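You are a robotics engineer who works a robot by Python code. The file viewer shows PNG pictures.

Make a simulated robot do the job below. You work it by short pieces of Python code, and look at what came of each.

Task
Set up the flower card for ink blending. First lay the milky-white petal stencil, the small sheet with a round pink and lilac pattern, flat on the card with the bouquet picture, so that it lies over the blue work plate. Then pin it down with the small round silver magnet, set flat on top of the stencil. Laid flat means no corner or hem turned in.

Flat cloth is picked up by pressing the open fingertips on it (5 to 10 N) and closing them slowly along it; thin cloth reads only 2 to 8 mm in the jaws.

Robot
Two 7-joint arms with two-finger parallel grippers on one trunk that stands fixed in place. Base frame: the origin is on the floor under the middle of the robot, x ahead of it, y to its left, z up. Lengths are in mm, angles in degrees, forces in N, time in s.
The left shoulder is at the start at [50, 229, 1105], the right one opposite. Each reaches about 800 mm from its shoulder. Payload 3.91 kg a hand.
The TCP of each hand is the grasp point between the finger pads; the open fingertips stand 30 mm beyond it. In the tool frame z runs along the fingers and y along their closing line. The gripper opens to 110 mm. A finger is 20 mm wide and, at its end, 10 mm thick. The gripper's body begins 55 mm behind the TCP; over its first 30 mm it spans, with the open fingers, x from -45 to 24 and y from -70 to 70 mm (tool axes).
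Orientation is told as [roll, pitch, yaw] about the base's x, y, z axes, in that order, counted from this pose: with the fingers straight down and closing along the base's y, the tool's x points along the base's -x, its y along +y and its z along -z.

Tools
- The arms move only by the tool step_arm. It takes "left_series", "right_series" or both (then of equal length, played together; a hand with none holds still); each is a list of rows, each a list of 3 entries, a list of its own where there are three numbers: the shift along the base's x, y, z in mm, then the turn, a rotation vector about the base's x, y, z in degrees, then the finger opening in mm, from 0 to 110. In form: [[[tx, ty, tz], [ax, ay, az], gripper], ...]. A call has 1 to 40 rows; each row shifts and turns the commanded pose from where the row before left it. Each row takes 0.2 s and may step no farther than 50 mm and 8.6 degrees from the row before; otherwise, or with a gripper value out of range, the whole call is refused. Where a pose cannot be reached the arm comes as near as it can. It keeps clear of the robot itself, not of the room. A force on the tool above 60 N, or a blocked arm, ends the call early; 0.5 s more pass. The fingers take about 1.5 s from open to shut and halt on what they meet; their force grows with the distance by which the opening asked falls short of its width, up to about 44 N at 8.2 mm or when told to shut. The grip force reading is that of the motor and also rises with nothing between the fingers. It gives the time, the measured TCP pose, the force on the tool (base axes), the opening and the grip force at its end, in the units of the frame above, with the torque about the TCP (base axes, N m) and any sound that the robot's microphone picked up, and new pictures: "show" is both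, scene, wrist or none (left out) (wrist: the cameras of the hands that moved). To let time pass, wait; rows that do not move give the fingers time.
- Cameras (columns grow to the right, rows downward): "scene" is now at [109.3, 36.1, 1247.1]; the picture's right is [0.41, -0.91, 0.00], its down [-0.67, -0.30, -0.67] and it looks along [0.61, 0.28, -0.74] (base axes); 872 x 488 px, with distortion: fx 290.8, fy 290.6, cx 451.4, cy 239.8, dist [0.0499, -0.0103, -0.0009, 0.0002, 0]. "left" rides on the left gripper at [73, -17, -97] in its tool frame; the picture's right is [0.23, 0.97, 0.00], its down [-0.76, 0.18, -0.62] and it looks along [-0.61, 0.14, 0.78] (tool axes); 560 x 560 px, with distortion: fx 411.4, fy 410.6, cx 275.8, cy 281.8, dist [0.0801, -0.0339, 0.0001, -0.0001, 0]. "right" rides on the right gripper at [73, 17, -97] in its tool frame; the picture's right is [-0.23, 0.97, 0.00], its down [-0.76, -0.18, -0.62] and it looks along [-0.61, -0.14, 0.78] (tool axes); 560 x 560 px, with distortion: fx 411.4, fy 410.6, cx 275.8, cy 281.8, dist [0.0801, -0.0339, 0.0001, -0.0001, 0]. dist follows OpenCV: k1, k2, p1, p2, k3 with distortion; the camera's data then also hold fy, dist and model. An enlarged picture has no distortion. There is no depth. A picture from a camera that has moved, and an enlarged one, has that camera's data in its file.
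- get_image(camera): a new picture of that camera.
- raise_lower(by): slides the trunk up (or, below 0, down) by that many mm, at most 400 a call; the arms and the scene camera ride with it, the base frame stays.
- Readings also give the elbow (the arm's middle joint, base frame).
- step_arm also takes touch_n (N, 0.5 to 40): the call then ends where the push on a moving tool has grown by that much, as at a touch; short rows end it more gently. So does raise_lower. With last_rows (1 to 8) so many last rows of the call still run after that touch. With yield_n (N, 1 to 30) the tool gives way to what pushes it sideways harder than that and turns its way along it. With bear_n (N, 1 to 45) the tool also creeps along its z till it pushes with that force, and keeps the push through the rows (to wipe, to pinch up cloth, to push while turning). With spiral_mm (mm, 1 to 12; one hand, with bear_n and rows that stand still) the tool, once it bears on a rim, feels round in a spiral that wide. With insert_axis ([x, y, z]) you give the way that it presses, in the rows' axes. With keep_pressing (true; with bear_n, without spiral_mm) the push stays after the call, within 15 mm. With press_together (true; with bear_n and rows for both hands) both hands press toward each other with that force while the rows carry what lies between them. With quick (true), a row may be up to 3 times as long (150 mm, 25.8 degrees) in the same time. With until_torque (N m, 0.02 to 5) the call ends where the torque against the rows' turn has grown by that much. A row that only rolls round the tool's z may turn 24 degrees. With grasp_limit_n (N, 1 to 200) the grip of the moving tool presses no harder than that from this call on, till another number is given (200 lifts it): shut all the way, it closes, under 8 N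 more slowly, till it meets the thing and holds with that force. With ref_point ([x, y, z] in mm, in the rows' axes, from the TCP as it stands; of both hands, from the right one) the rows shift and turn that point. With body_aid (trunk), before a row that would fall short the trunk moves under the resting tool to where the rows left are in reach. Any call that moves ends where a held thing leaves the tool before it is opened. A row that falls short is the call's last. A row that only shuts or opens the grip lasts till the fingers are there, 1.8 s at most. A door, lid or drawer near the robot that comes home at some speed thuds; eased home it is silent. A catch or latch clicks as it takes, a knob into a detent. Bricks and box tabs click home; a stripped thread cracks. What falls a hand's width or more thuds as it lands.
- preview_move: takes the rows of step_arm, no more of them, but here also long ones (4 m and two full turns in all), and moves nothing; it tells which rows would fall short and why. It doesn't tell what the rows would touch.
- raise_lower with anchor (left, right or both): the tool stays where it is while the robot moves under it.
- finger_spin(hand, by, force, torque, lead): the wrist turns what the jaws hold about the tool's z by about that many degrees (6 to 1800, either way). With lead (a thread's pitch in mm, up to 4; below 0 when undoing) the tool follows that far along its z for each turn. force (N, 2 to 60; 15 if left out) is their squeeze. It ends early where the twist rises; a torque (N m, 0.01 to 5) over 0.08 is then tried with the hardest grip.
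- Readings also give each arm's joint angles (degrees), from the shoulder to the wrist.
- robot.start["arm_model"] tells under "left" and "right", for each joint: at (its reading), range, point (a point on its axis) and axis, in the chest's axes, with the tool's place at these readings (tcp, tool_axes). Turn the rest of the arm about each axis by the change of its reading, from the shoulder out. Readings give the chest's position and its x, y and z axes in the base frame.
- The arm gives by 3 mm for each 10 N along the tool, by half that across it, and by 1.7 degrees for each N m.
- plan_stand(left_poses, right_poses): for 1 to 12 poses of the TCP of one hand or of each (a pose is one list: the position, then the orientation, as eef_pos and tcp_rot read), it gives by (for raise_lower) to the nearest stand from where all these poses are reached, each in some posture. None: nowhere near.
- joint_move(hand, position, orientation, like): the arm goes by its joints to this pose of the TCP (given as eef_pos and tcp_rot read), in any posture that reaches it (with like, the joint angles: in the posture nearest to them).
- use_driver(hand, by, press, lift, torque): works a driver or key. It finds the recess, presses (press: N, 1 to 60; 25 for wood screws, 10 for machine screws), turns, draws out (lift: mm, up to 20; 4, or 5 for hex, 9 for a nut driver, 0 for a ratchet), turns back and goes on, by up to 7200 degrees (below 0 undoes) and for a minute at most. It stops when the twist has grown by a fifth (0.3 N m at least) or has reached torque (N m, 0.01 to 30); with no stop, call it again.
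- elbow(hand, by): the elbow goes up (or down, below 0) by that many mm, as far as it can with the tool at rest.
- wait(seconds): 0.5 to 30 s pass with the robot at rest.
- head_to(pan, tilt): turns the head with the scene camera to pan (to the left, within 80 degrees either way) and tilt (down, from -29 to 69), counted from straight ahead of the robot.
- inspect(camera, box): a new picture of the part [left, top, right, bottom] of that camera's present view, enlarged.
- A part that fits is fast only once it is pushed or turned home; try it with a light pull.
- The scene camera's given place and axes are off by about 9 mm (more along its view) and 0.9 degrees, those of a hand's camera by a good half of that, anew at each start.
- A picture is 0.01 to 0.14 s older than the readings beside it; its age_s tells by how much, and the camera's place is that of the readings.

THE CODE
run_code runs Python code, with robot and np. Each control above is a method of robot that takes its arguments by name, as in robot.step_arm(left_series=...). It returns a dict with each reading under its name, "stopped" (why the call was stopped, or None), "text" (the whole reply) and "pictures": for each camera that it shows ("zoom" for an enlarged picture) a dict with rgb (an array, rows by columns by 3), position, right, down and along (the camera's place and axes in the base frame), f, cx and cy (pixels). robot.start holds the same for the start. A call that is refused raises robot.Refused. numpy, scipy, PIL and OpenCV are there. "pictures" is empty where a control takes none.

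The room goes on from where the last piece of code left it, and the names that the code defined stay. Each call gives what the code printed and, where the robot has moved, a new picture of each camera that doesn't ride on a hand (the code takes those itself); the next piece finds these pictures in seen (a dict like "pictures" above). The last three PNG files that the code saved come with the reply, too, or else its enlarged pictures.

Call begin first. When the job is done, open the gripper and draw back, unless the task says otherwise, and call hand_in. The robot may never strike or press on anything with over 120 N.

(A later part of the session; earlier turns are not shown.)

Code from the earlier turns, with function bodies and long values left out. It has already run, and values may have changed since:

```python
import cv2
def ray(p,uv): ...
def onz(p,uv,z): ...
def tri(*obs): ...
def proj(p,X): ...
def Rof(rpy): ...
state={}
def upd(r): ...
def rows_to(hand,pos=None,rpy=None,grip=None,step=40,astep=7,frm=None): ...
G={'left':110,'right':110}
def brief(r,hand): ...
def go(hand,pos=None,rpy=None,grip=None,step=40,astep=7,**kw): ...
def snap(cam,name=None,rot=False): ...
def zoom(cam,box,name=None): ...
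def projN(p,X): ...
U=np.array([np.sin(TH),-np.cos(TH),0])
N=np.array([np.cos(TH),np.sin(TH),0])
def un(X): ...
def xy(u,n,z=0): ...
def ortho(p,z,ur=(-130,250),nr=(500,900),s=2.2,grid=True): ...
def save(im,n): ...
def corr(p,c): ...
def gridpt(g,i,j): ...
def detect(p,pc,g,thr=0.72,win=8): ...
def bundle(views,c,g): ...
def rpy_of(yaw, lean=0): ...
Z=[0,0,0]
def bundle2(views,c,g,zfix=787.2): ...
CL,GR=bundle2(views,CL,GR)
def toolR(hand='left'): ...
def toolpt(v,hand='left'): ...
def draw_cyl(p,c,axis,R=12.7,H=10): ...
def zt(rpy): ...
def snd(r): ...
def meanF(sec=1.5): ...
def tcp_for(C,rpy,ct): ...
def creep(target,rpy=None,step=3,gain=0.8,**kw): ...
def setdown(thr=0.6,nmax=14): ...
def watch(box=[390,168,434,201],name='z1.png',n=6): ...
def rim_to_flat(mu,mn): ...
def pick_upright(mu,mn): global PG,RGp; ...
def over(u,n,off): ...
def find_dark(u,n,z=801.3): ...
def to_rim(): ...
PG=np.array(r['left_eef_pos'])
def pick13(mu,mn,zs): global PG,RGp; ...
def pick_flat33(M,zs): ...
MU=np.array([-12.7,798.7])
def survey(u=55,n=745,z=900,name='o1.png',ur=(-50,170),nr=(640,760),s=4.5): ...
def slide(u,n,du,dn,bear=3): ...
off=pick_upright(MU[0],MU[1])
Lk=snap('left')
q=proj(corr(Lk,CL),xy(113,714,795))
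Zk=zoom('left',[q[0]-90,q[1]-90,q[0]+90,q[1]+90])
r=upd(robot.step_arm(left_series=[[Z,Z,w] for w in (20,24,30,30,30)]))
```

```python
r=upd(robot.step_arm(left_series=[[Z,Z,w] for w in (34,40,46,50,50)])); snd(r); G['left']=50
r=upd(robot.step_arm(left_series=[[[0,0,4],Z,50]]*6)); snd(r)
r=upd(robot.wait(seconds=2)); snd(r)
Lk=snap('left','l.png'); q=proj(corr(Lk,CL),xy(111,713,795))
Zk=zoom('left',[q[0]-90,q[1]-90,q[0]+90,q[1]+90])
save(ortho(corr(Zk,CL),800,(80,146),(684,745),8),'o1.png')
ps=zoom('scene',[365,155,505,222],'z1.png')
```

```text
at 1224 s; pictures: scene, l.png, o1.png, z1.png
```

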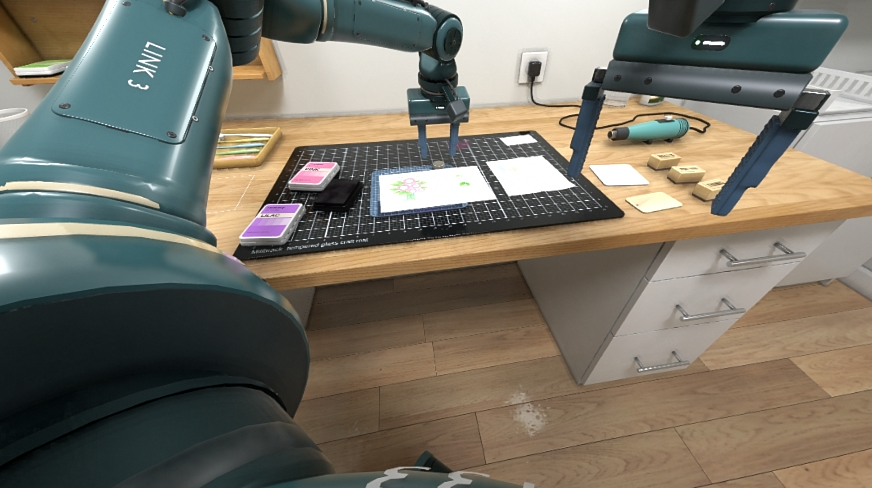

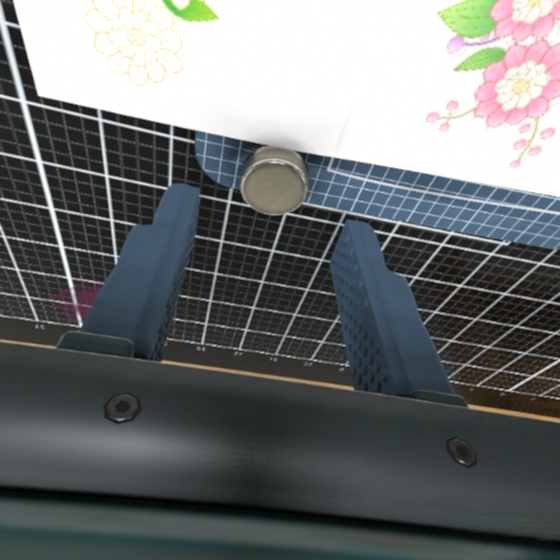

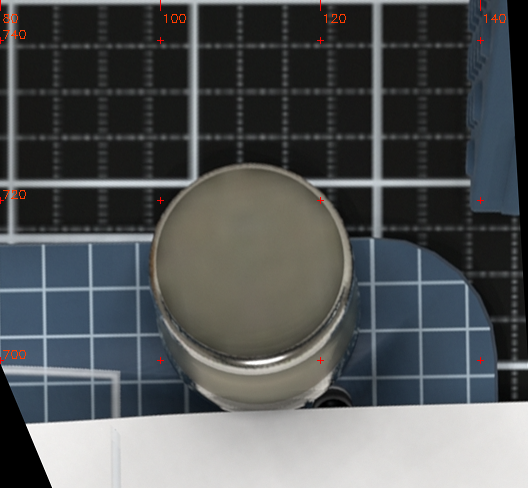

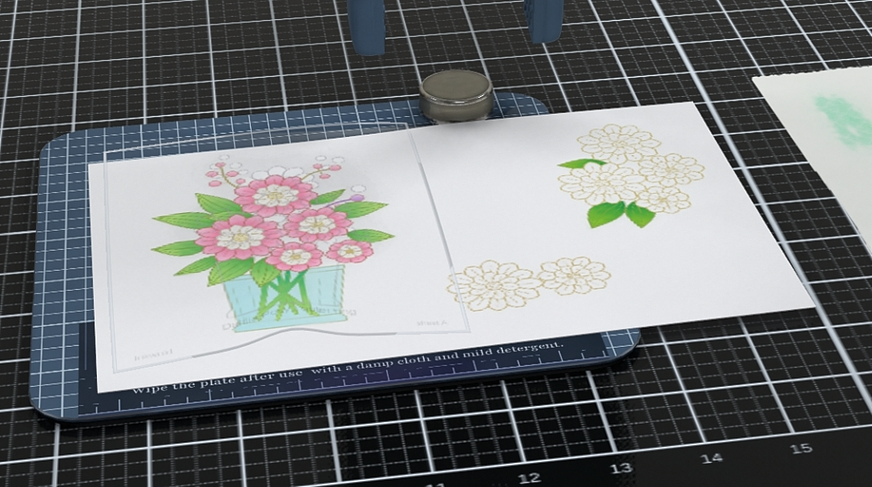

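```python
mu,mn=111.5,712.0
r=go('left',xy(mu-0.8,mn-2.5,840),rpy_of(45,13),step=4,astep=2)
r=creep(xy(mu-0.8,mn-2.5,830),step=3,gain=0.6)
r=creep(xy(mu-0.8,mn-2.5,823.8),step=1,gain=0.6,touch_n=2.0)
r=upd(robot.step_arm(left_series=[[Z,Z,w] for w in (44,40,35,31,28,25,21,15,15)],grasp_limit_n=18)); brief(r,'left'); snd(r); G['left']=15
PG=np.array(r['left_eef_pos']); RGp=list(r['left_tcp_rot']); print(un(PG))
ims=[zoom('scene',[410,150,480,190])['rgb']]
for k in range(6):
    r=upd(robot.step_arm(left_series=[[(0.5*N).tolist(),Z,15]]*2)); snd(r)
    F=meanF(1.0); print(un(state['left_eef_pos']),un(F))
    if k in (2,5): ims.append(zoom('scene',[410,150,480,190])['rgb'])
    if np.linalg.norm(F)>6: break
save(np.vstack([cv2.resize(i,(640,360)) for i in ims]),'z1.png')
```

```text
t 1225.4 stop None pos [577.0, 422.2, 838.6] rot [-0.1, -13.3, 45.0] F [-0.1, 1.0, -0.2] T [-0.01, 0.02, 0.03] w 50.1 gf 0.1 elbow [251.1, 419.1, 1080.0]
t 1226.5 stop None pos [580.5, 422.2, 831.5] rot [0.0, -13.2, 45.2] F [-0.2, -1.1, -0.1] T [0.0, 0.02, 0.03] w 50.1 gf 0.2 elbow [258.7, 418.0, 1078.0]
[111.9 709.  831.5]
t 1228.7 stop None pos [579.6, 422.9, 822.7] rot [0.0, -13.2, 45.2] F [0.3, 0.7, 0.6] T [0.0, -0.02, 0.02] w 50.1 gf 0.2 elbow [257.1, 421.7, 1074.1]
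[110.8 708.9 822.7]
t 1231.3 stop None pos [579.6, 423.0, 822.7] rot [0.0, -13.2, 45.2] F [0.8, 0.4, -0.1] T [0.0, 0.02, 0.02] w 25.7 gf 15.7 elbow [257.1, 421.7, 1074.1]
[110.7 708.9 822.7]
[111.1 711.  822.3] [-0.3 -0.6  0.1]
[110.9 712.8 822.2] [-0.3 -0.5 -0.1]
[111.2 713.8 822.6] [-0.4  0.1 -0.2]
[112.6 714.  822.2] [-0.1  0.2 -0. ]
[110.5 715.6 822.3] [-0.3 -0.1 -0. ]
[111.1 717.9 822.3] [ 0.4 -0.2 -0.1]
at 1241 s; pictures: scene, z1.png
```

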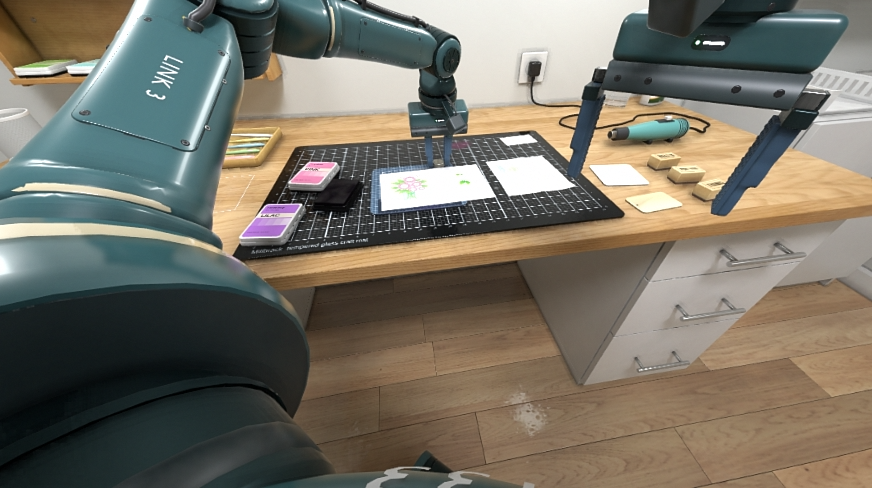

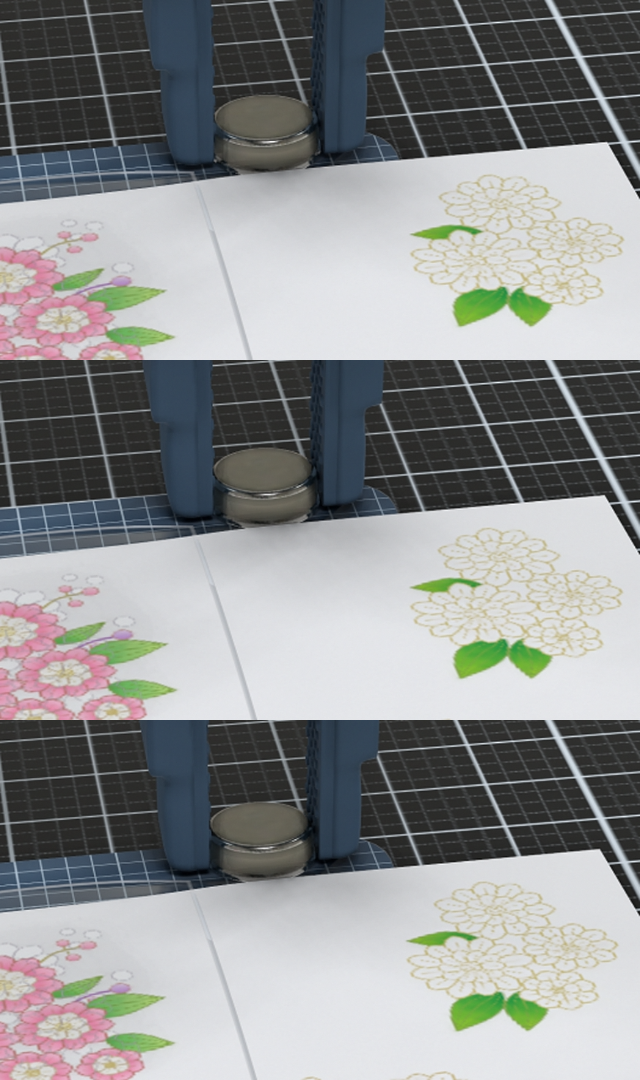

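```python
r=upd(robot.step_arm(left_series=[[(-0.5*N).tolist(),Z,15]]*12+[[Z,Z,15]]*2)); snd(r); print(un(state['left_eef_pos']),un(meanF(1.0)))
Lk=snap('left'); save(ortho(corr(Lk,CL),790.2,(20,170),(660,740),6),'o1.png')
ps=zoom('scene',[365,155,505,222],'z1.png')
```

```text
[111.8 710.9 823. ] [-0.1  0.2  0.2]
at 1245 s; pictures: scene, o1.png, z1.png
```

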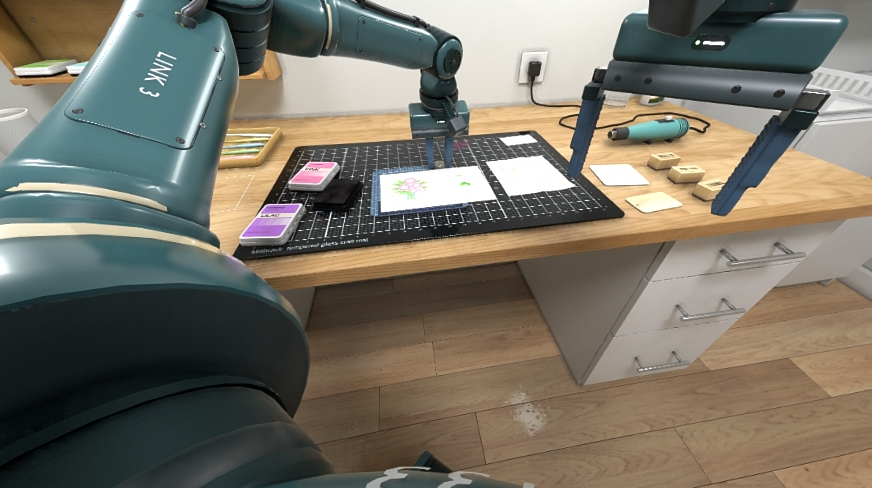

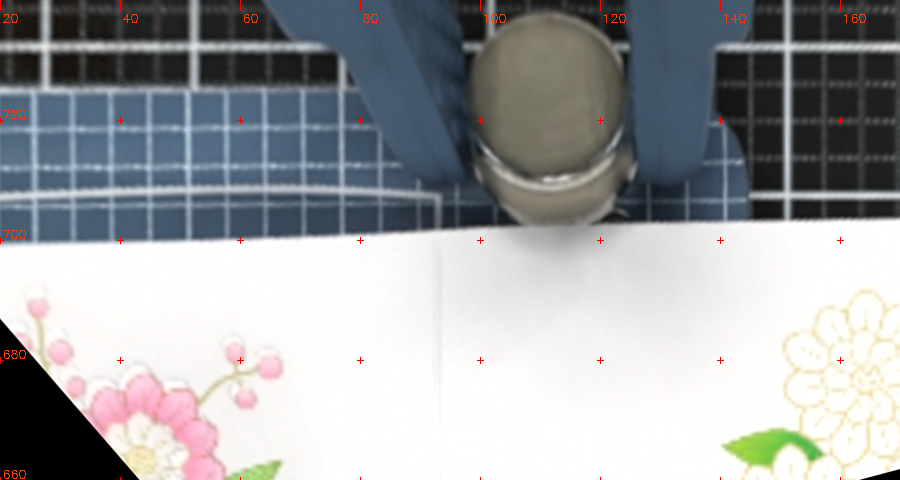

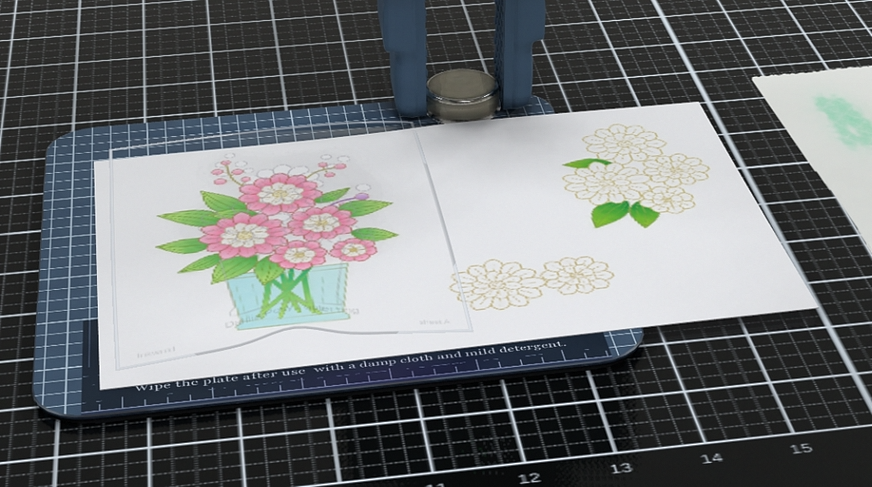

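```python
rv=(Rof(rpy_of(45,29))*Rof(rpy_of(45,13)).inv()).as_rotvec(degrees=True)
ims=[]
for k in range(4):
    ref=xy(111.8,701.5,790.3)-np.array(state['left_eef_pos'])
    r=upd(robot.step_arm(left_series=[[Z,(rv/16).tolist(),15]]*4+[[Z,Z,15]],ref_point=ref.tolist())); snd(r)
    F=meanF(1.0); print(r['stopped'],un(state['left_eef_pos']),state['left_tcp_rot'],un(F),state['left_width'])
    ims.append(cv2.resize(zoom('scene',[400,145,480,190])['rgb'],(560,314)))
    if r['stopped'] or np.linalg.norm(F)>8: break
while len(ims)<4: ims.append(ims[-1])
save(np.vstack([np.hstack(ims[:2]),np.hstack(ims[2:])]),'z1.png')
Lk=snap('left','l.png')
```

```text
None [111.2 707.8 822.8] [-0.1, -16.8, 45.0] [-0.2 -0.  -0.1] 25.7
None [111.4 705.6 824.5] [0.0, -21.1, 45.0] [ 0.   0.2 -0.2] 25.7
None [111.  702.7 824.9] [0.0, -25.3, 45.0] [ 0.2  0.4 -0.3] 25.7
None [110.7 700.2 824.1] [-0.1, -29.2, 45.0] [-0.4  0.   0.2] 25.7
at 1254 s; pictures: scene, z1.png, l.png
```

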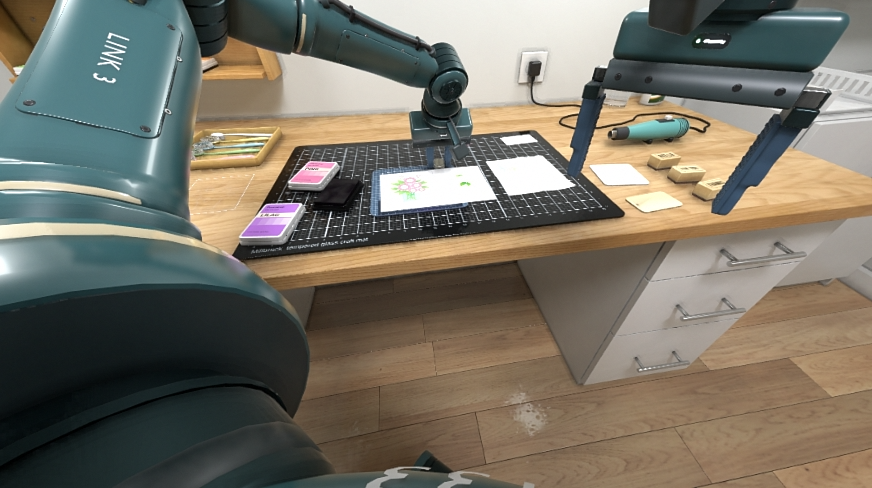

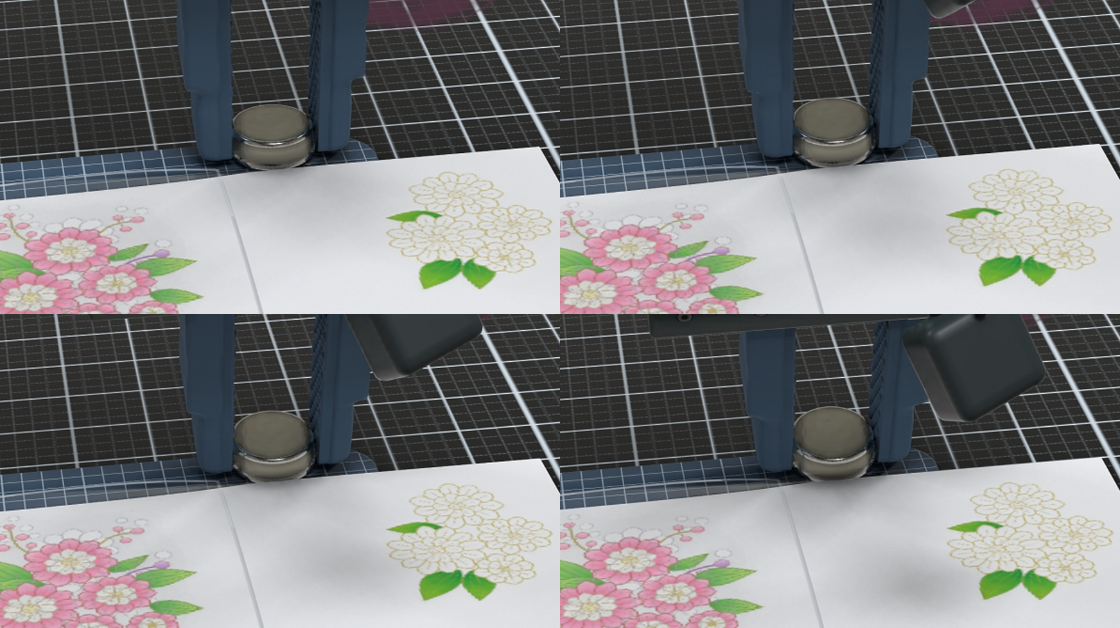

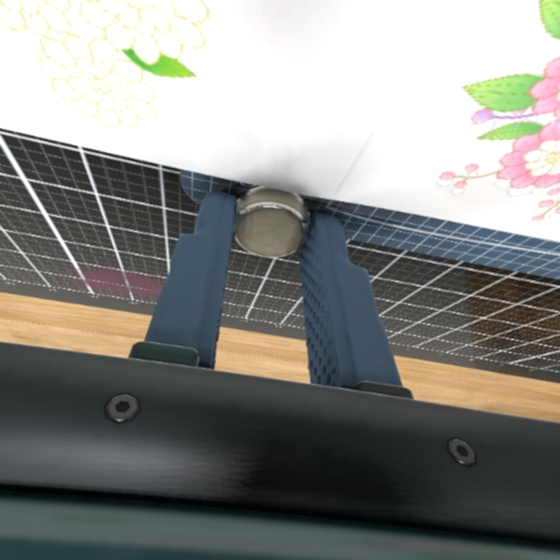

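```python
d=(1.0*N+np.array([0,0,0.5]))
r=upd(robot.step_arm(left_series=[[d.tolist(),Z,15]]*5+[[Z,Z,15]])); snd(r); print(un(state['left_eef_pos']),un(meanF(1.0)))
a=zoom('scene',[400,145,480,190])['rgb']
r=upd(robot.step_arm(left_series=[[(2*d).tolist(),Z,15]]*6+[[Z,Z,15]])); snd(r); print(un(state['left_eef_pos']),un(meanF(1.0)))
r=go('left',xy(100,770,840),rpy_of(45,13),step=6,astep=3); snd(r)
ps=zoom('scene',[365,140,505,222],'z1.png')
Lk=snap('left','l.png')
```

```text
[110.  705.8 826.2] [ 0.   0.2 -0.5]
[111.9 718.2 832.7] [-0.2  0.1 -0.3]
t 1261.0 stop None pos [613.6, 472.1, 839.1] rot [0.4, -13.1, 44.7] F [0.6, 0.4, -0.1] T [-0.02, 0.03, -0.01] w 25.7 gf 15.8 elbow [286.9, 408.1, 1038.7]
at 1261 s; pictures: scene, z1.png, l.png
```

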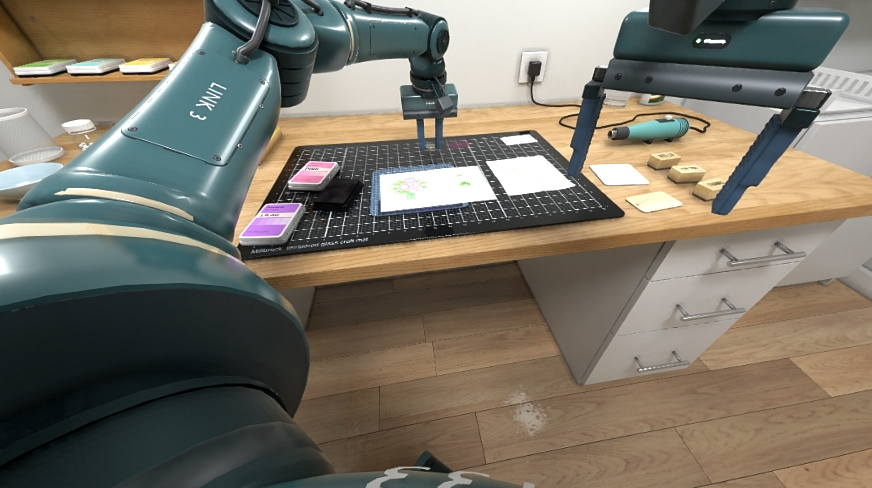

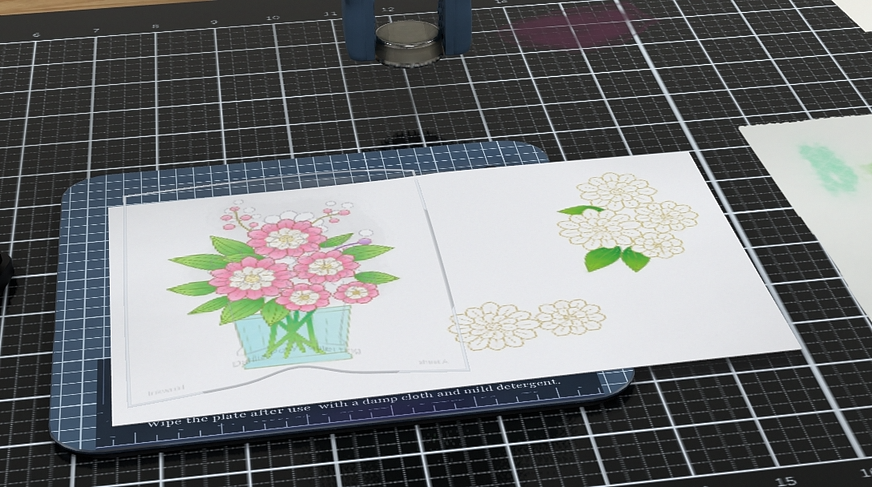

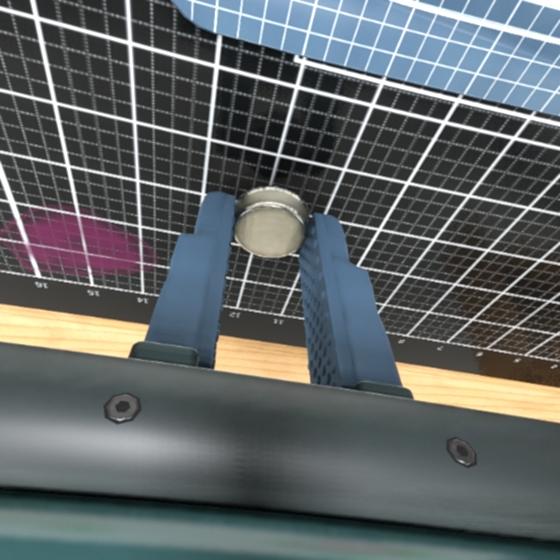

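```python
r=go('left',xy(60,780,836),rpy_of(45,13),step=6,astep=3); snd(r)
r=creep(xy(60,780,824),step=2,gain=0.5)
print(setdown(0.6,18))
r=upd(robot.step_arm(left_series=[[Z,Z,w] for w in (20,24,30,34,40,46,50,50)])); snd(r); G['left']=50
r=upd(robot.step_arm(left_series=[[[0,0,4],Z,50]]*6)); snd(r)
Lk=snap('left'); q=proj(corr(Lk,CL),xy(60,783,795))
Zk=zoom('left',[q[0]-70,q[1]-70,q[0]+70,q[1]+70])
save(ortho(corr(Zk,CL),797,(30,90),(755,815),8),'o2.png')
Lk=survey(50,690,870,nr=(650,740),ur=(-40,150),s=5.5)
ps=zoom('scene',[372,160,452,205],'z1.png')
```

```text
t 1263.0 stop None pos [595.0, 509.0, 835.4] rot [-0.2, -13.1, 45.4] F [0.4, 0.8, 0.9] T [0.0, 0.03, 0.01] w 25.7 gf 15.8 elbow [269.0, 428.0, 1039.8]
t 1264.6 stop None pos [593.6, 509.8, 824.9] rot [-0.2, -13.1, 45.4] F [0.2, 0.7, -1.6] T [-0.03, -0.03, 0.03] w 25.7 gf 15.5 elbow [265.9, 430.5, 1036.0]
[ 59.3 780.2 824.9]
[ 59.2 780.3 825. ] [0.07, -0.24, 0.04]
[ 59.5 781.1 823.6] [-0.29, 0.03, -0.49]
[ 58.5 779.5 823.7] [-0.13, -0.24, -0.13]
[ 58.5 779.5 823.7] [0.19, 0.03, -0.52]
[ 59.4 779.9 821.9] [-0.13, -0.15, -0.08]
[ 58.6 779.9 820.1] [-0.07, 0.08, -0.23]
[ 58.7 779.8 820.1] [0.22, -0.05, -0.19]
[ 58.9 780.4 819.7] [0.19, 0.08, -0.4]
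[ 59.  780.5 819.7] [0.05, -0.21, -0.37]
[ 59.  780.4 819.4] [0.45, 0.14, 1.69]
True
t 1286.4 stop None pos [523.5, 452.5, 869.1] rot [-0.3, -13.1, 45.1] F [-0.4, -0.1, 0.0] T [0.0, 0.02, 0.01] w 89.9 gf 0.1 elbow [194.4, 464.5, 1081.5]
at 1286 s; pictures: scene, o2.png, o1.png, z1.png
```

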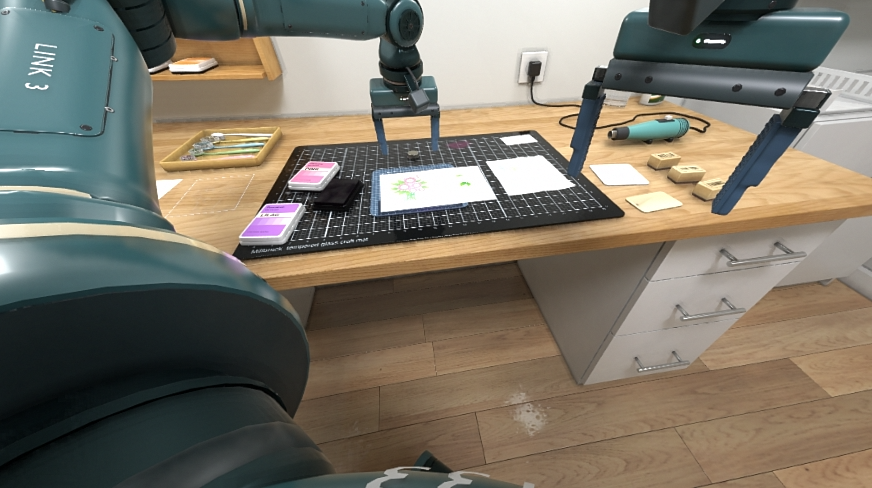

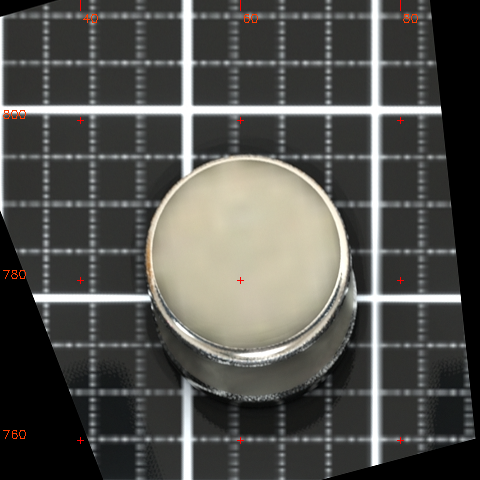

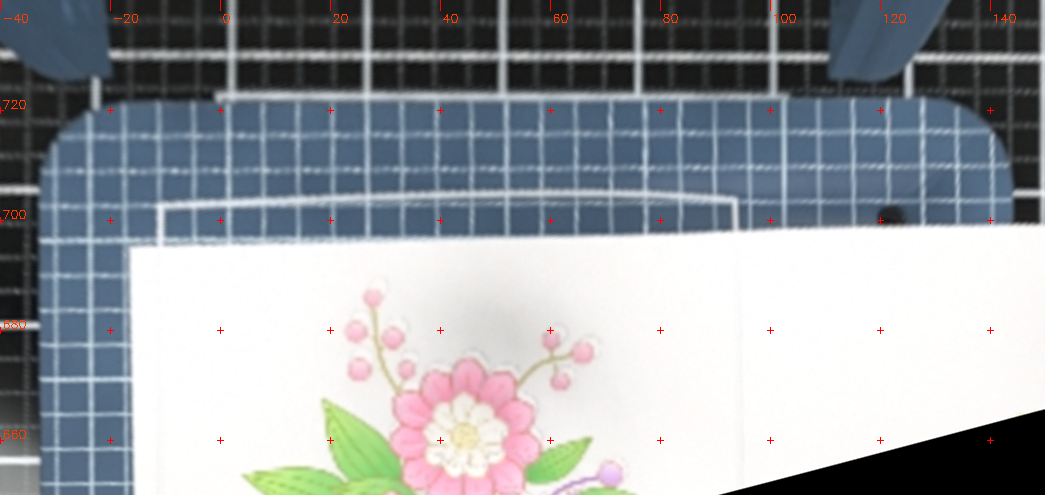

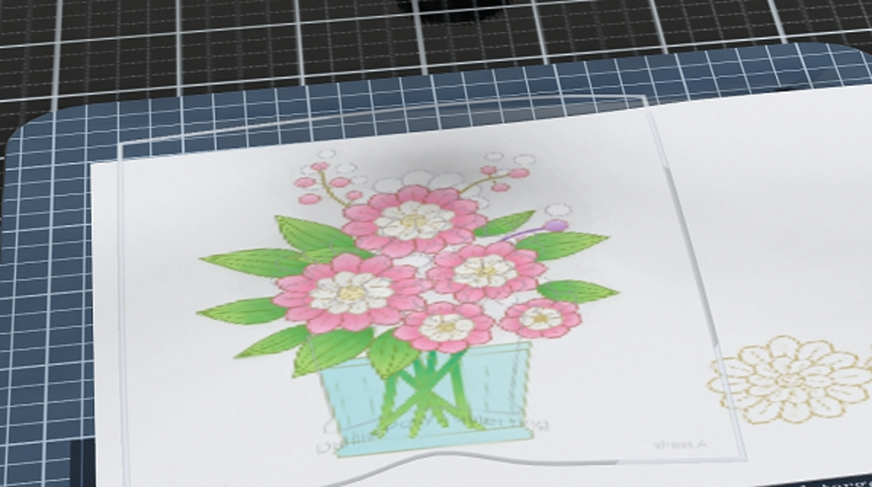

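```python
MU=np.array([60.8,782.8])
def slide(u,n,du,dn,bear=3,pics=None):
    r=go('left',xy(u,n,845),rpy_of(45,0),grip=2,step=12,astep=3)
    r=upd(robot.step_arm(left_series=[[Z,Z,2]]*4))
    r=creep(xy(u,n,829),step=2,gain=0.6)
    r=upd(robot.step_arm(left_series=[[[0,0,-0.6],Z,2]]*22,touch_n=1.5)); brief(r,'left')
    p0=un(r['left_eef_pos'])
    k=int(np.ceil(np.hypot(du,dn)/0.6)); d=(du*U+dn*N)/k
    r=upd(robot.step_arm(left_series=[[Z,Z,2]]*3+[[d.tolist(),Z,2]]*k+[[Z,Z,2]]*3,bear_n=bear)); brief(r,'left'); snd(r); print(p0,un(r['left_eef_pos']))
    if pics: zoom('scene',[365,155,505,222],pics)
    r=upd(robot.step_arm(left_series=[[[0,0,0.7],Z,2]]*6+[[[0,0,4],Z,2]]*5)); snd(r)
slide(43,682,0,5,bear=1.5,pics='z2.png')
Lk=survey(50,690,870,nr=(650,740),ur=(-40,150),s=5.5)
ps=zoom('scene',[365,155,505,222],'z1.png')
```

```text
t 1287.8 stop None pos [512.7, 450.3, 844.6] rot [0.3, -0.2, 45.0] F [-0.5, 0.5, -0.4] T [0.03, 0.02, -0.03] w 61.6 gf 0.0 elbow [217.2, 462.2, 1061.8]
t 1291.4 stop None pos [512.1, 452.4, 829.1] rot [0.2, -0.2, 45.0] F [-0.7, -0.1, -0.1] T [-0.02, 0.0, 0.03] w 0.1 gf 25.9 elbow [212.2, 464.3, 1060.7]
[ 42.2 682.  829.1]
t 1295.0 stop stopped in row 15 (left hand): the force on the tool changed by as much as was asked; the commanded pose now lies on the row's line, as far along as the tool got pos [512.5, 451.7, 821.5] rot [0.2, -0.2, 45.0] F [-0.6, 0.6, -0.2] T [0.01, -0.02, -0.01] w 0.1 gf 25.9 elbow [213.4, 465.3, 1053.2]
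t 1298.2 stop None pos [515.1, 455.1, 821.5] rot [0.2, -0.2, 45.0] F [0.1, -0.6, 0.1] T [-0.01, 0.02, -0.04] w 0.1 gf 26.4 elbow [218.1, 463.6, 1053.8]
[ 43.  681.8 821.5] [ 42.4 686.  821.5]
t 1301.9 stop None pos [521.1, 452.0, 867.5] rot [-0.1, -13.0, 45.1] F [-0.1, 0.0, 0.6] T [-0.03, -0.01, -0.01] w 66.9 gf 1.5 elbow [194.9, 467.0, 1080.1]
at 1302 s; pictures: scene, z2.png, o1.png, z1.png
```

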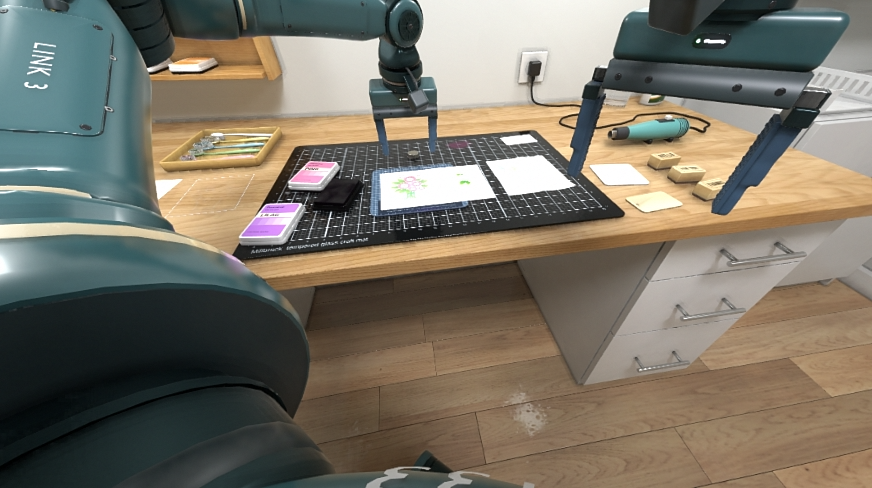

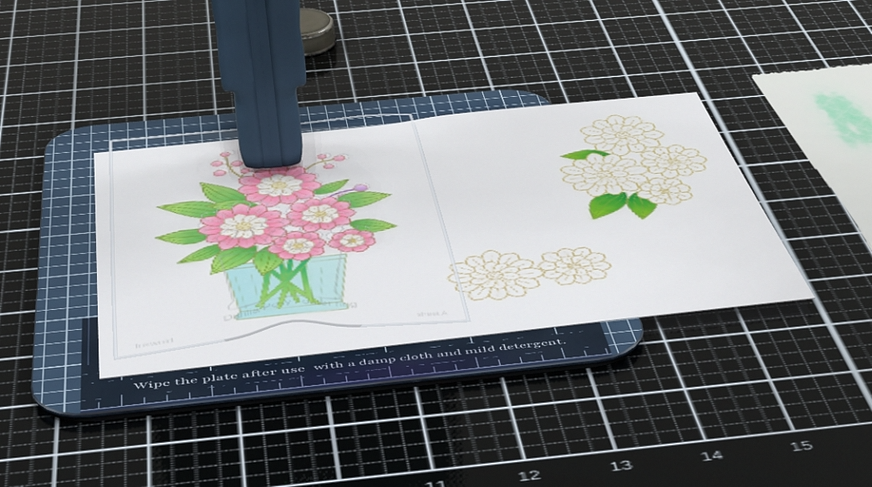

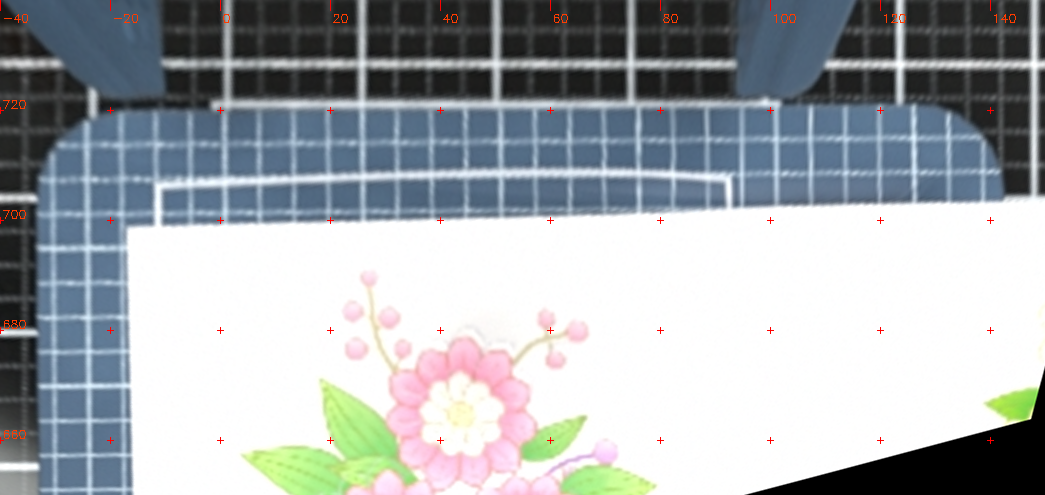

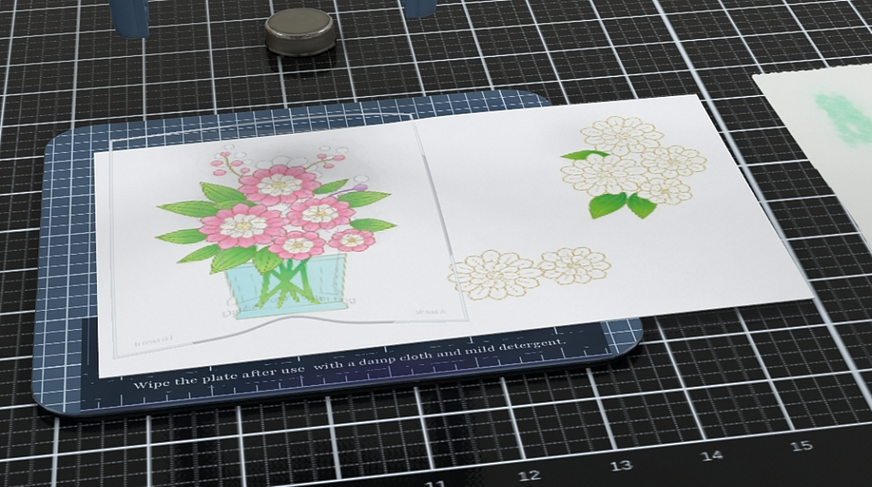

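```python
r=go('left',xy(60,778,860),rpy_of(45,13),grip=48,step=12)
off=pick_upright(MU[0],MU[1]); print(off,un(PG))
over(14,650,off)
def samples(n=8):
    Fs=[]
    for k in range(n):
        r=upd(robot.step_arm(left_series=[[Z,Z,G['left']]])); snd(r); Fs.append(r['left_force']+r['left_ft_torque']+[r['left_finger_force'],r['left_width']])
    Fs=np.array(Fs); return Fs.mean(0).round(2).tolist(),Fs.std(0).round(2).tolist()
print(samples())
print(setdown(0.6,20))
print(samples())
zoom('scene',[372,165,452,210],'z1.png')
for k in range(8):
    r=upd(robot.step_arm(left_series=[[[0,0,0.35],Z,15]]*2)); snd(r)
    F=meanF(1.0); print(un(state['left_eef_pos']),un(F))
zoom('scene',[372,165,452,210],'z2.png')
```

```text
t 1304.2 stop None pos [593.8, 507.4, 861.9] rot [0.4, -12.8, 44.9] F [-0.7, -0.6, -1.0] T [0.04, 0.02, 0.01] w 48.6 gf 0.0 elbow [272.1, 422.5, 1046.9]
t 1305.8 stop None pos [593.7, 509.8, 836.9] rot [-0.1, -12.8, 45.0] F [-0.8, -1.1, 0.8] T [0.0, 0.02, 0.0] w 48.6 gf 0.0 elbow [267.0, 426.9, 1039.8]
t 1307.1 stop None pos [593.2, 508.8, 826.8] rot [-0.1, -12.8, 45.0] F [-0.7, -0.2, 0.1] T [0.02, 0.03, 0.0] w 48.6 gf 0.0 elbow [264.4, 428.2, 1036.6]
[ 59.7 779.2 826.8]
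t 1309.1 stop None pos [593.2, 509.4, 821.5] rot [-0.1, -12.8, 45.0] F [-0.6, -0.2, -0.2] T [0.0, 0.03, -0.04] w 48.6 gf 0.0 elbow [268.4, 428.3, 1033.9]
[ 59.3 779.7 821.5]
t 1311.5 stop None pos [592.9, 509.4, 821.4] rot [-0.1, -13.3, 45.0] F [-0.4, -0.8, 0.3] T [0.0, -0.01, -0.04] w 25.7 gf 15.6 elbow [265.0, 429.4, 1039.7]
t 1313.0 stop None pos [594.1, 508.3, 845.0] rot [-0.2, -13.3, 45.0] F [0.1, -0.1, -0.2] T [-0.02, 0.02, -0.05] w 25.7 gf 16.0 elbow [269.6, 426.0, 1044.4]
[1.  3.4] [ 59.  779.4 821.4]
t 1315.8 stop None pos [466.1, 449.0, 846.0] rot [-0.1, -13.1, 45.0] F [-0.2, 1.3, -1.0] T [0.02, -0.01, 0.03] w 25.7 gf 15.9 elbow [148.2, 498.4, 1062.7]
t 1317.1 stop None pos [466.2, 449.0, 835.0] rot [-0.1, -13.1, 45.0] F [0.5, -1.3, -0.9] T [0.0, 0.03, 0.01] w 25.7 gf 16.1 elbow [148.4, 499.6, 1061.9]
[ 12.2 647.1 835. ]
t 1318.4 stop None pos [466.1, 447.5, 830.1] rot [-0.2, -13.0, 44.9] F [-0.1, -0.2, 0.1] T [-0.03, -0.02, -0.02] w 25.7 gf 15.8 elbow [150.9, 497.7, 1060.7]
[ 13.2 646.  830.1]
([0.03, 0.17, 0.03, -0.01, -0.01, -0.01, 15.66, 25.7], [0.5, 0.36, 0.46, 0.01, 0.02, 0.02, 0.22, 0.0])
[ 13.2 646.  830.2] [-0.11, 0.11, -0.26]
[ 12.8 646.5 829.2] [0.29, 0.13, -0.31]
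[ 12.8 646.5 829.1] [-0.1, -0.32, -0.16]
[ 12.9 647.1 828.8] [0.17, 0.25, -0.25]
[ 12.9 647.1 828.8] [-0.18, -0.04, -0.11]
[ 11.3 646.3 826.2] [0.27, -0.04, -0.01]
[ 11.5 646.3 826.2] [-0.01, -0.09, -0.51]
[ 13.9 646.9 826.4] [0.13, -0.18, -0.08]
[ 13.9 646.9 826.4] [-0.09, -0.07, -0.45]
[ 12.8 646.2 825.2] [0.02, 0.03, 0.58]
True
([0.01, 0.07, 0.44, -0.01, -0.01, 0.01, 15.64, 25.7], [0.46, 0.41, 0.4, 0.02, 0.01, 0.01, 0.2, 0.0])
[ 13.8 646.2 823.7] [0.2 0.1 0.4]
[ 13.2 646.9 825.9] [ 0.1 -0.  -0.4]
[ 13.6 647.4 826.8] [-0.1 -0.2 -0.2]
[ 12.2 646.  827.6] [ 0.1 -0.2 -0.2]
[ 12.2 646.  827.6] [-0.1  0.1 -0.1]
[ 14.  647.4 827.7] [ 0.  -0.3 -0.3]
[ 14.  647.4 827.7] [ 0.2  0.2 -0.5]
[ 12.4 646.7 829. ] [-0.2 -0.3 -0.2]
at 1352 s; pictures: scene, z1.png, z2.png
```

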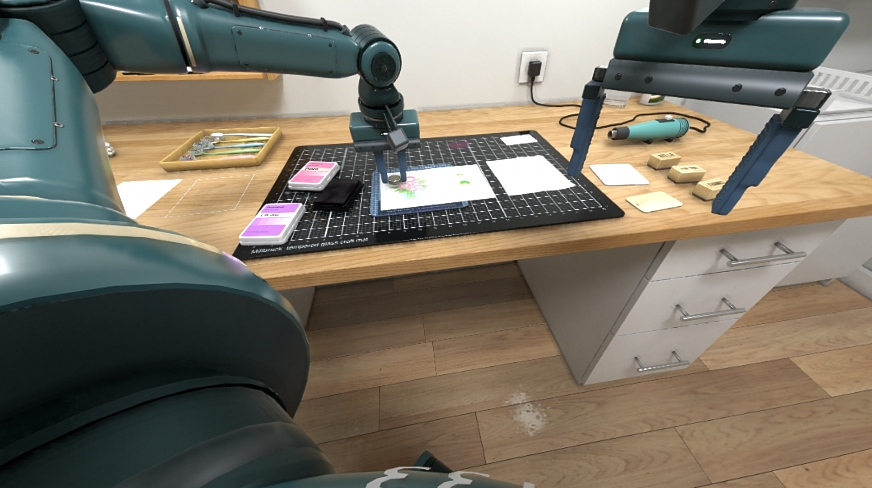

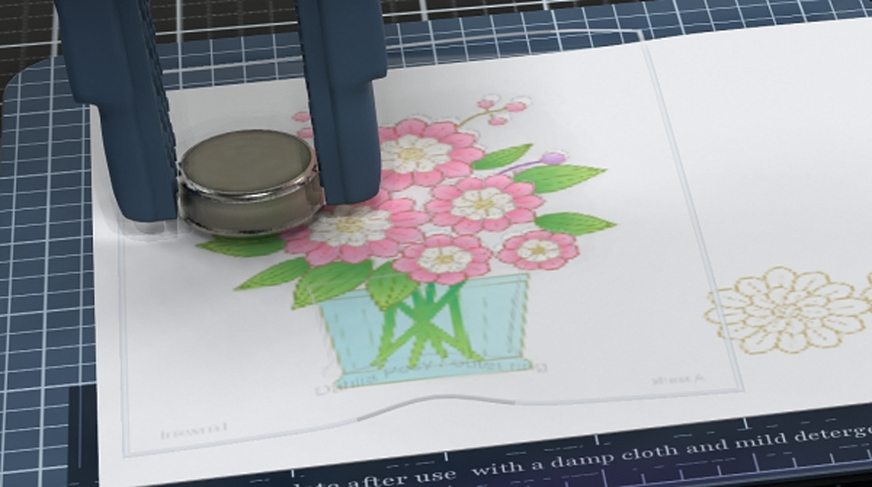

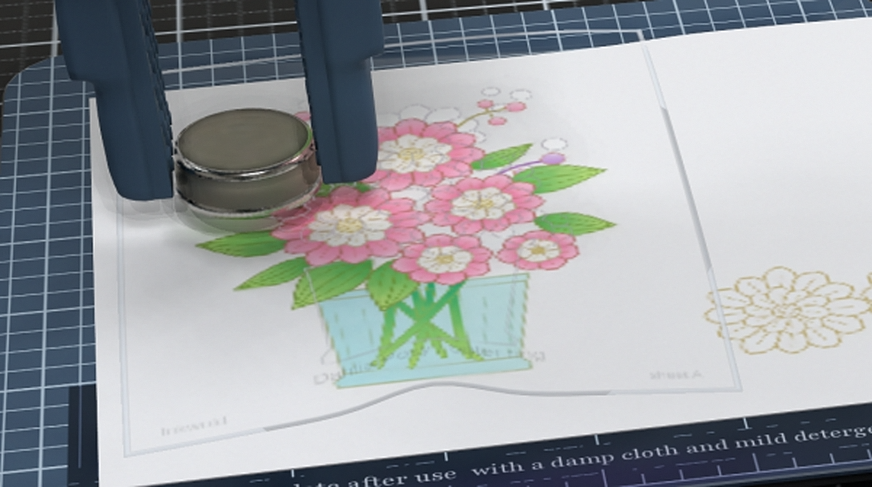

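```python
def held_test(u,n,off,thr=0.6,up=6):
    r=upd(robot.step_arm(left_series=[[[0,0,3],Z,15]]*3))
    tu,tn=u-off[0],n-off[1]
    r=go('left',xy(tu,tn,840),RGp,step=12); snd(r)
    r=creep(xy(tu,tn,833),step=3,gain=0.6)
    r=creep(xy(tu,tn,PG[2]+3+4.5),step=1.5,gain=0.6)
    print(setdown(thr,20))
    print(samples())
    zoom('scene',[372,155,472,211],'z1.png')
    for k in range(up):
        r=upd(robot.step_arm(left_series=[[[0,0,0.35],Z,15]]*2)); snd(r)
        F=meanF(1.0); print(un(state['left_eef_pos']),un(F))
        if F[2]<-1.2: print('clings'); break
    zoom('scene',[372,155,472,211],'z2.png')
held_test(116,650,off)
```

```text
t 1354.9 stop None pos [541.2, 377.0, 841.0] rot [-0.2, -13.4, 45.1] F [-1.0, 0.6, 0.4] T [0.0, 0.03, 0.0] w 25.7 gf 15.2 elbow [230.9, 438.6, 1089.6]
t 1356.0 stop None pos [539.5, 376.1, 832.7] rot [-0.2, -13.4, 45.0] F [-0.6, -0.7, -0.4] T [0.0, 0.03, 0.01] w 25.7 gf 15.8 elbow [232.0, 437.6, 1085.3]
[115.5 647.4 832.7]
t 1357.1 stop None pos [537.6, 376.4, 827.5] rot [-0.2, -13.4, 45.0] F [-0.1, 0.1, -0.3] T [0.03, 0.02, 0.01] w 25.7 gf 15.9 elbow [230.3, 442.2, 1083.5]
[114.  646.3 827.5]
[113.5 645.4 828.2] [-0.08, -0.08, -0.21]
[113.2 644.5 826.1] [-0.01, -0.05, 0.01]
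[113.2 644.5 826.1] [0.1, 0.04, -0.65]
[113.3 647.9 825.7] [-0.04, -0.17, -0.08]
[113.8 646.3 824.3] [0.05, -0.22, -0.18]
[113.8 646.3 824.3] [0.11, 0.23, -0.01]
[113.9 646.2 824.2] [0.41, 0.36, 1.99]
True
([0.21, 0.31, 2.32, -0.0, -0.01, 0.0, 15.72, 25.7], [0.49, 0.4, 0.4, 0.02, 0.02, 0.01, 0.2, 0.0])
[114.5 646.6 824.7] [-0.2 -0.1  0.8]
[114.5 646.5 825. ] [-0.3  0.1  0.4]
[113.6 645.9 826.9] [-0.3  0.1 -0.2]
[113.6 645.9 826.8] [-0.1  0.1 -0.4]
[114.8 646.1 826.8] [-0.2 -0.1 -0.3]
[114.8 646.1 826.8] [ 0.  -0.1 -0.6]
at 1380 s; pictures: scene, z1.png, z2.png
```

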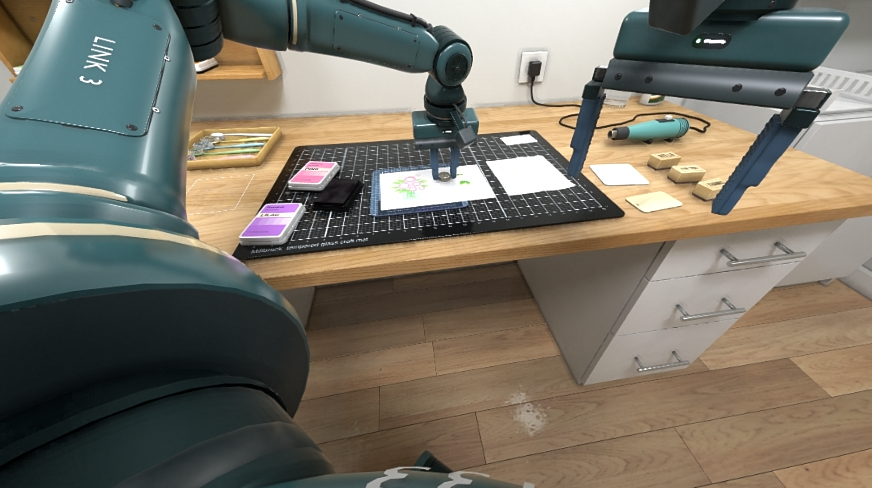

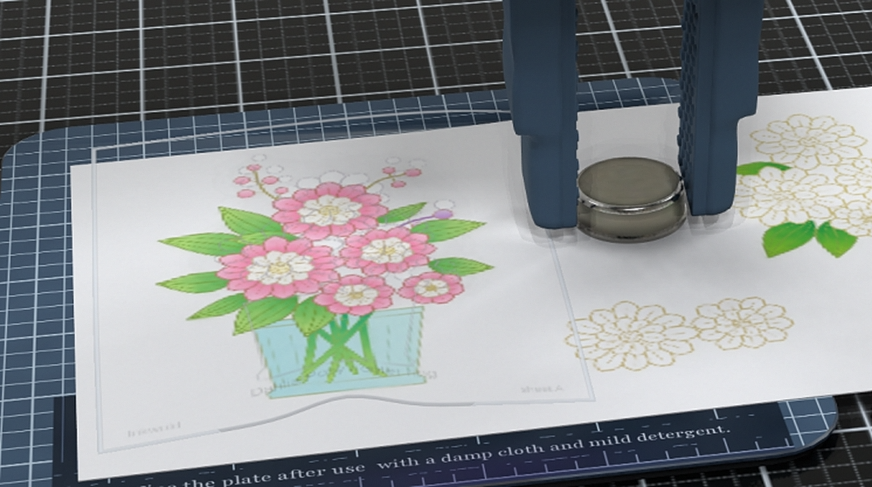

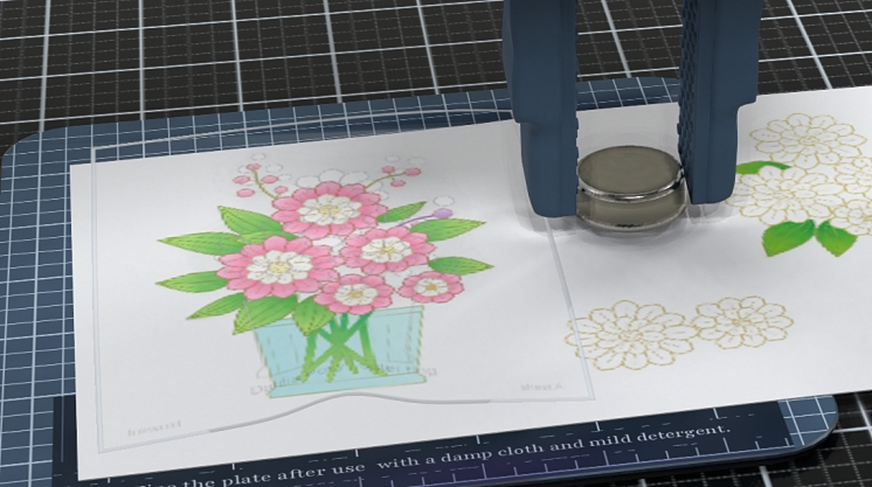

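```python
held_test(22,715.5,off,up=5)
Lk=snap('left'); save(ortho(corr(Lk,CL),790.5,(-30,80),(680,745),8),'o1.png')
```

```text
t 1383.2 stop None pos [518.7, 488.5, 839.1] rot [-0.2, -13.4, 45.0] F [-0.9, -0.6, 1.2] T [0.0, -0.02, -0.04] w 25.7 gf 15.8 elbow [187.4, 477.3, 1063.1]
t 1384.3 stop None pos [518.2, 488.1, 833.8] rot [-0.2, -13.4, 45.0] F [0.1, 0.9, -0.5] T [0.0, 0.0, -0.01] w 25.7 gf 15.7 elbow [190.5, 477.7, 1061.8]
[ 21.3 711.6 833.8]
t 1385.6 stop None pos [518.8, 488.1, 829.8] rot [-0.2, -13.4, 45.0] F [0.6, 0.6, 0.0] T [0.0, -0.01, -0.02] w 25.7 gf 15.9 elbow [191.5, 479.6, 1061.6]
[ 21.7 712.  829.8]
[ 21.6 712.  829.7] [0.09, 0.02, -0.33]
[ 22.1 712.1 828. ] [0.11, 0.05, -0.26]
[ 22.  713.8 826.2] [0.14, 0.2, 0.03]
[ 21.2 712.8 826.8] [0.06, 0.05, -0.25]
[ 21.3 712.7 826.8] [-0.07, 0.07, -0.17]
[ 20.8 713.2 825. ] [-0.08, 0.17, -0.02]
[ 20.9 713.1 825. ] [0.04, -0.19, -0.25]
[ 21.1 711.2 823.6] [0.19, 0.33, 1.03]
True
([0.46, 0.18, 0.89, -0.0, 0.0, 0.01, 15.74, 25.7], [0.72, 0.44, 0.28, 0.03, 0.02, 0.02, 0.36, 0.0])
[ 21.1 711.1 824. ] [-0.   0.2  0.9]
[ 19.8 710.8 824.7] [ 0.2  0.1 -0.1]
[ 19.8 710.8 824.7] [-0.2 -0.1 -0.5]
[ 21.4 709.9 825.2] [ 0.  -0.1 -0.1]
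[ 21.7 713.4 826.4] [-0.   0.1 -0.2]
at 1409 s; pictures: scene, z1.png, z2.png, o1.png
```

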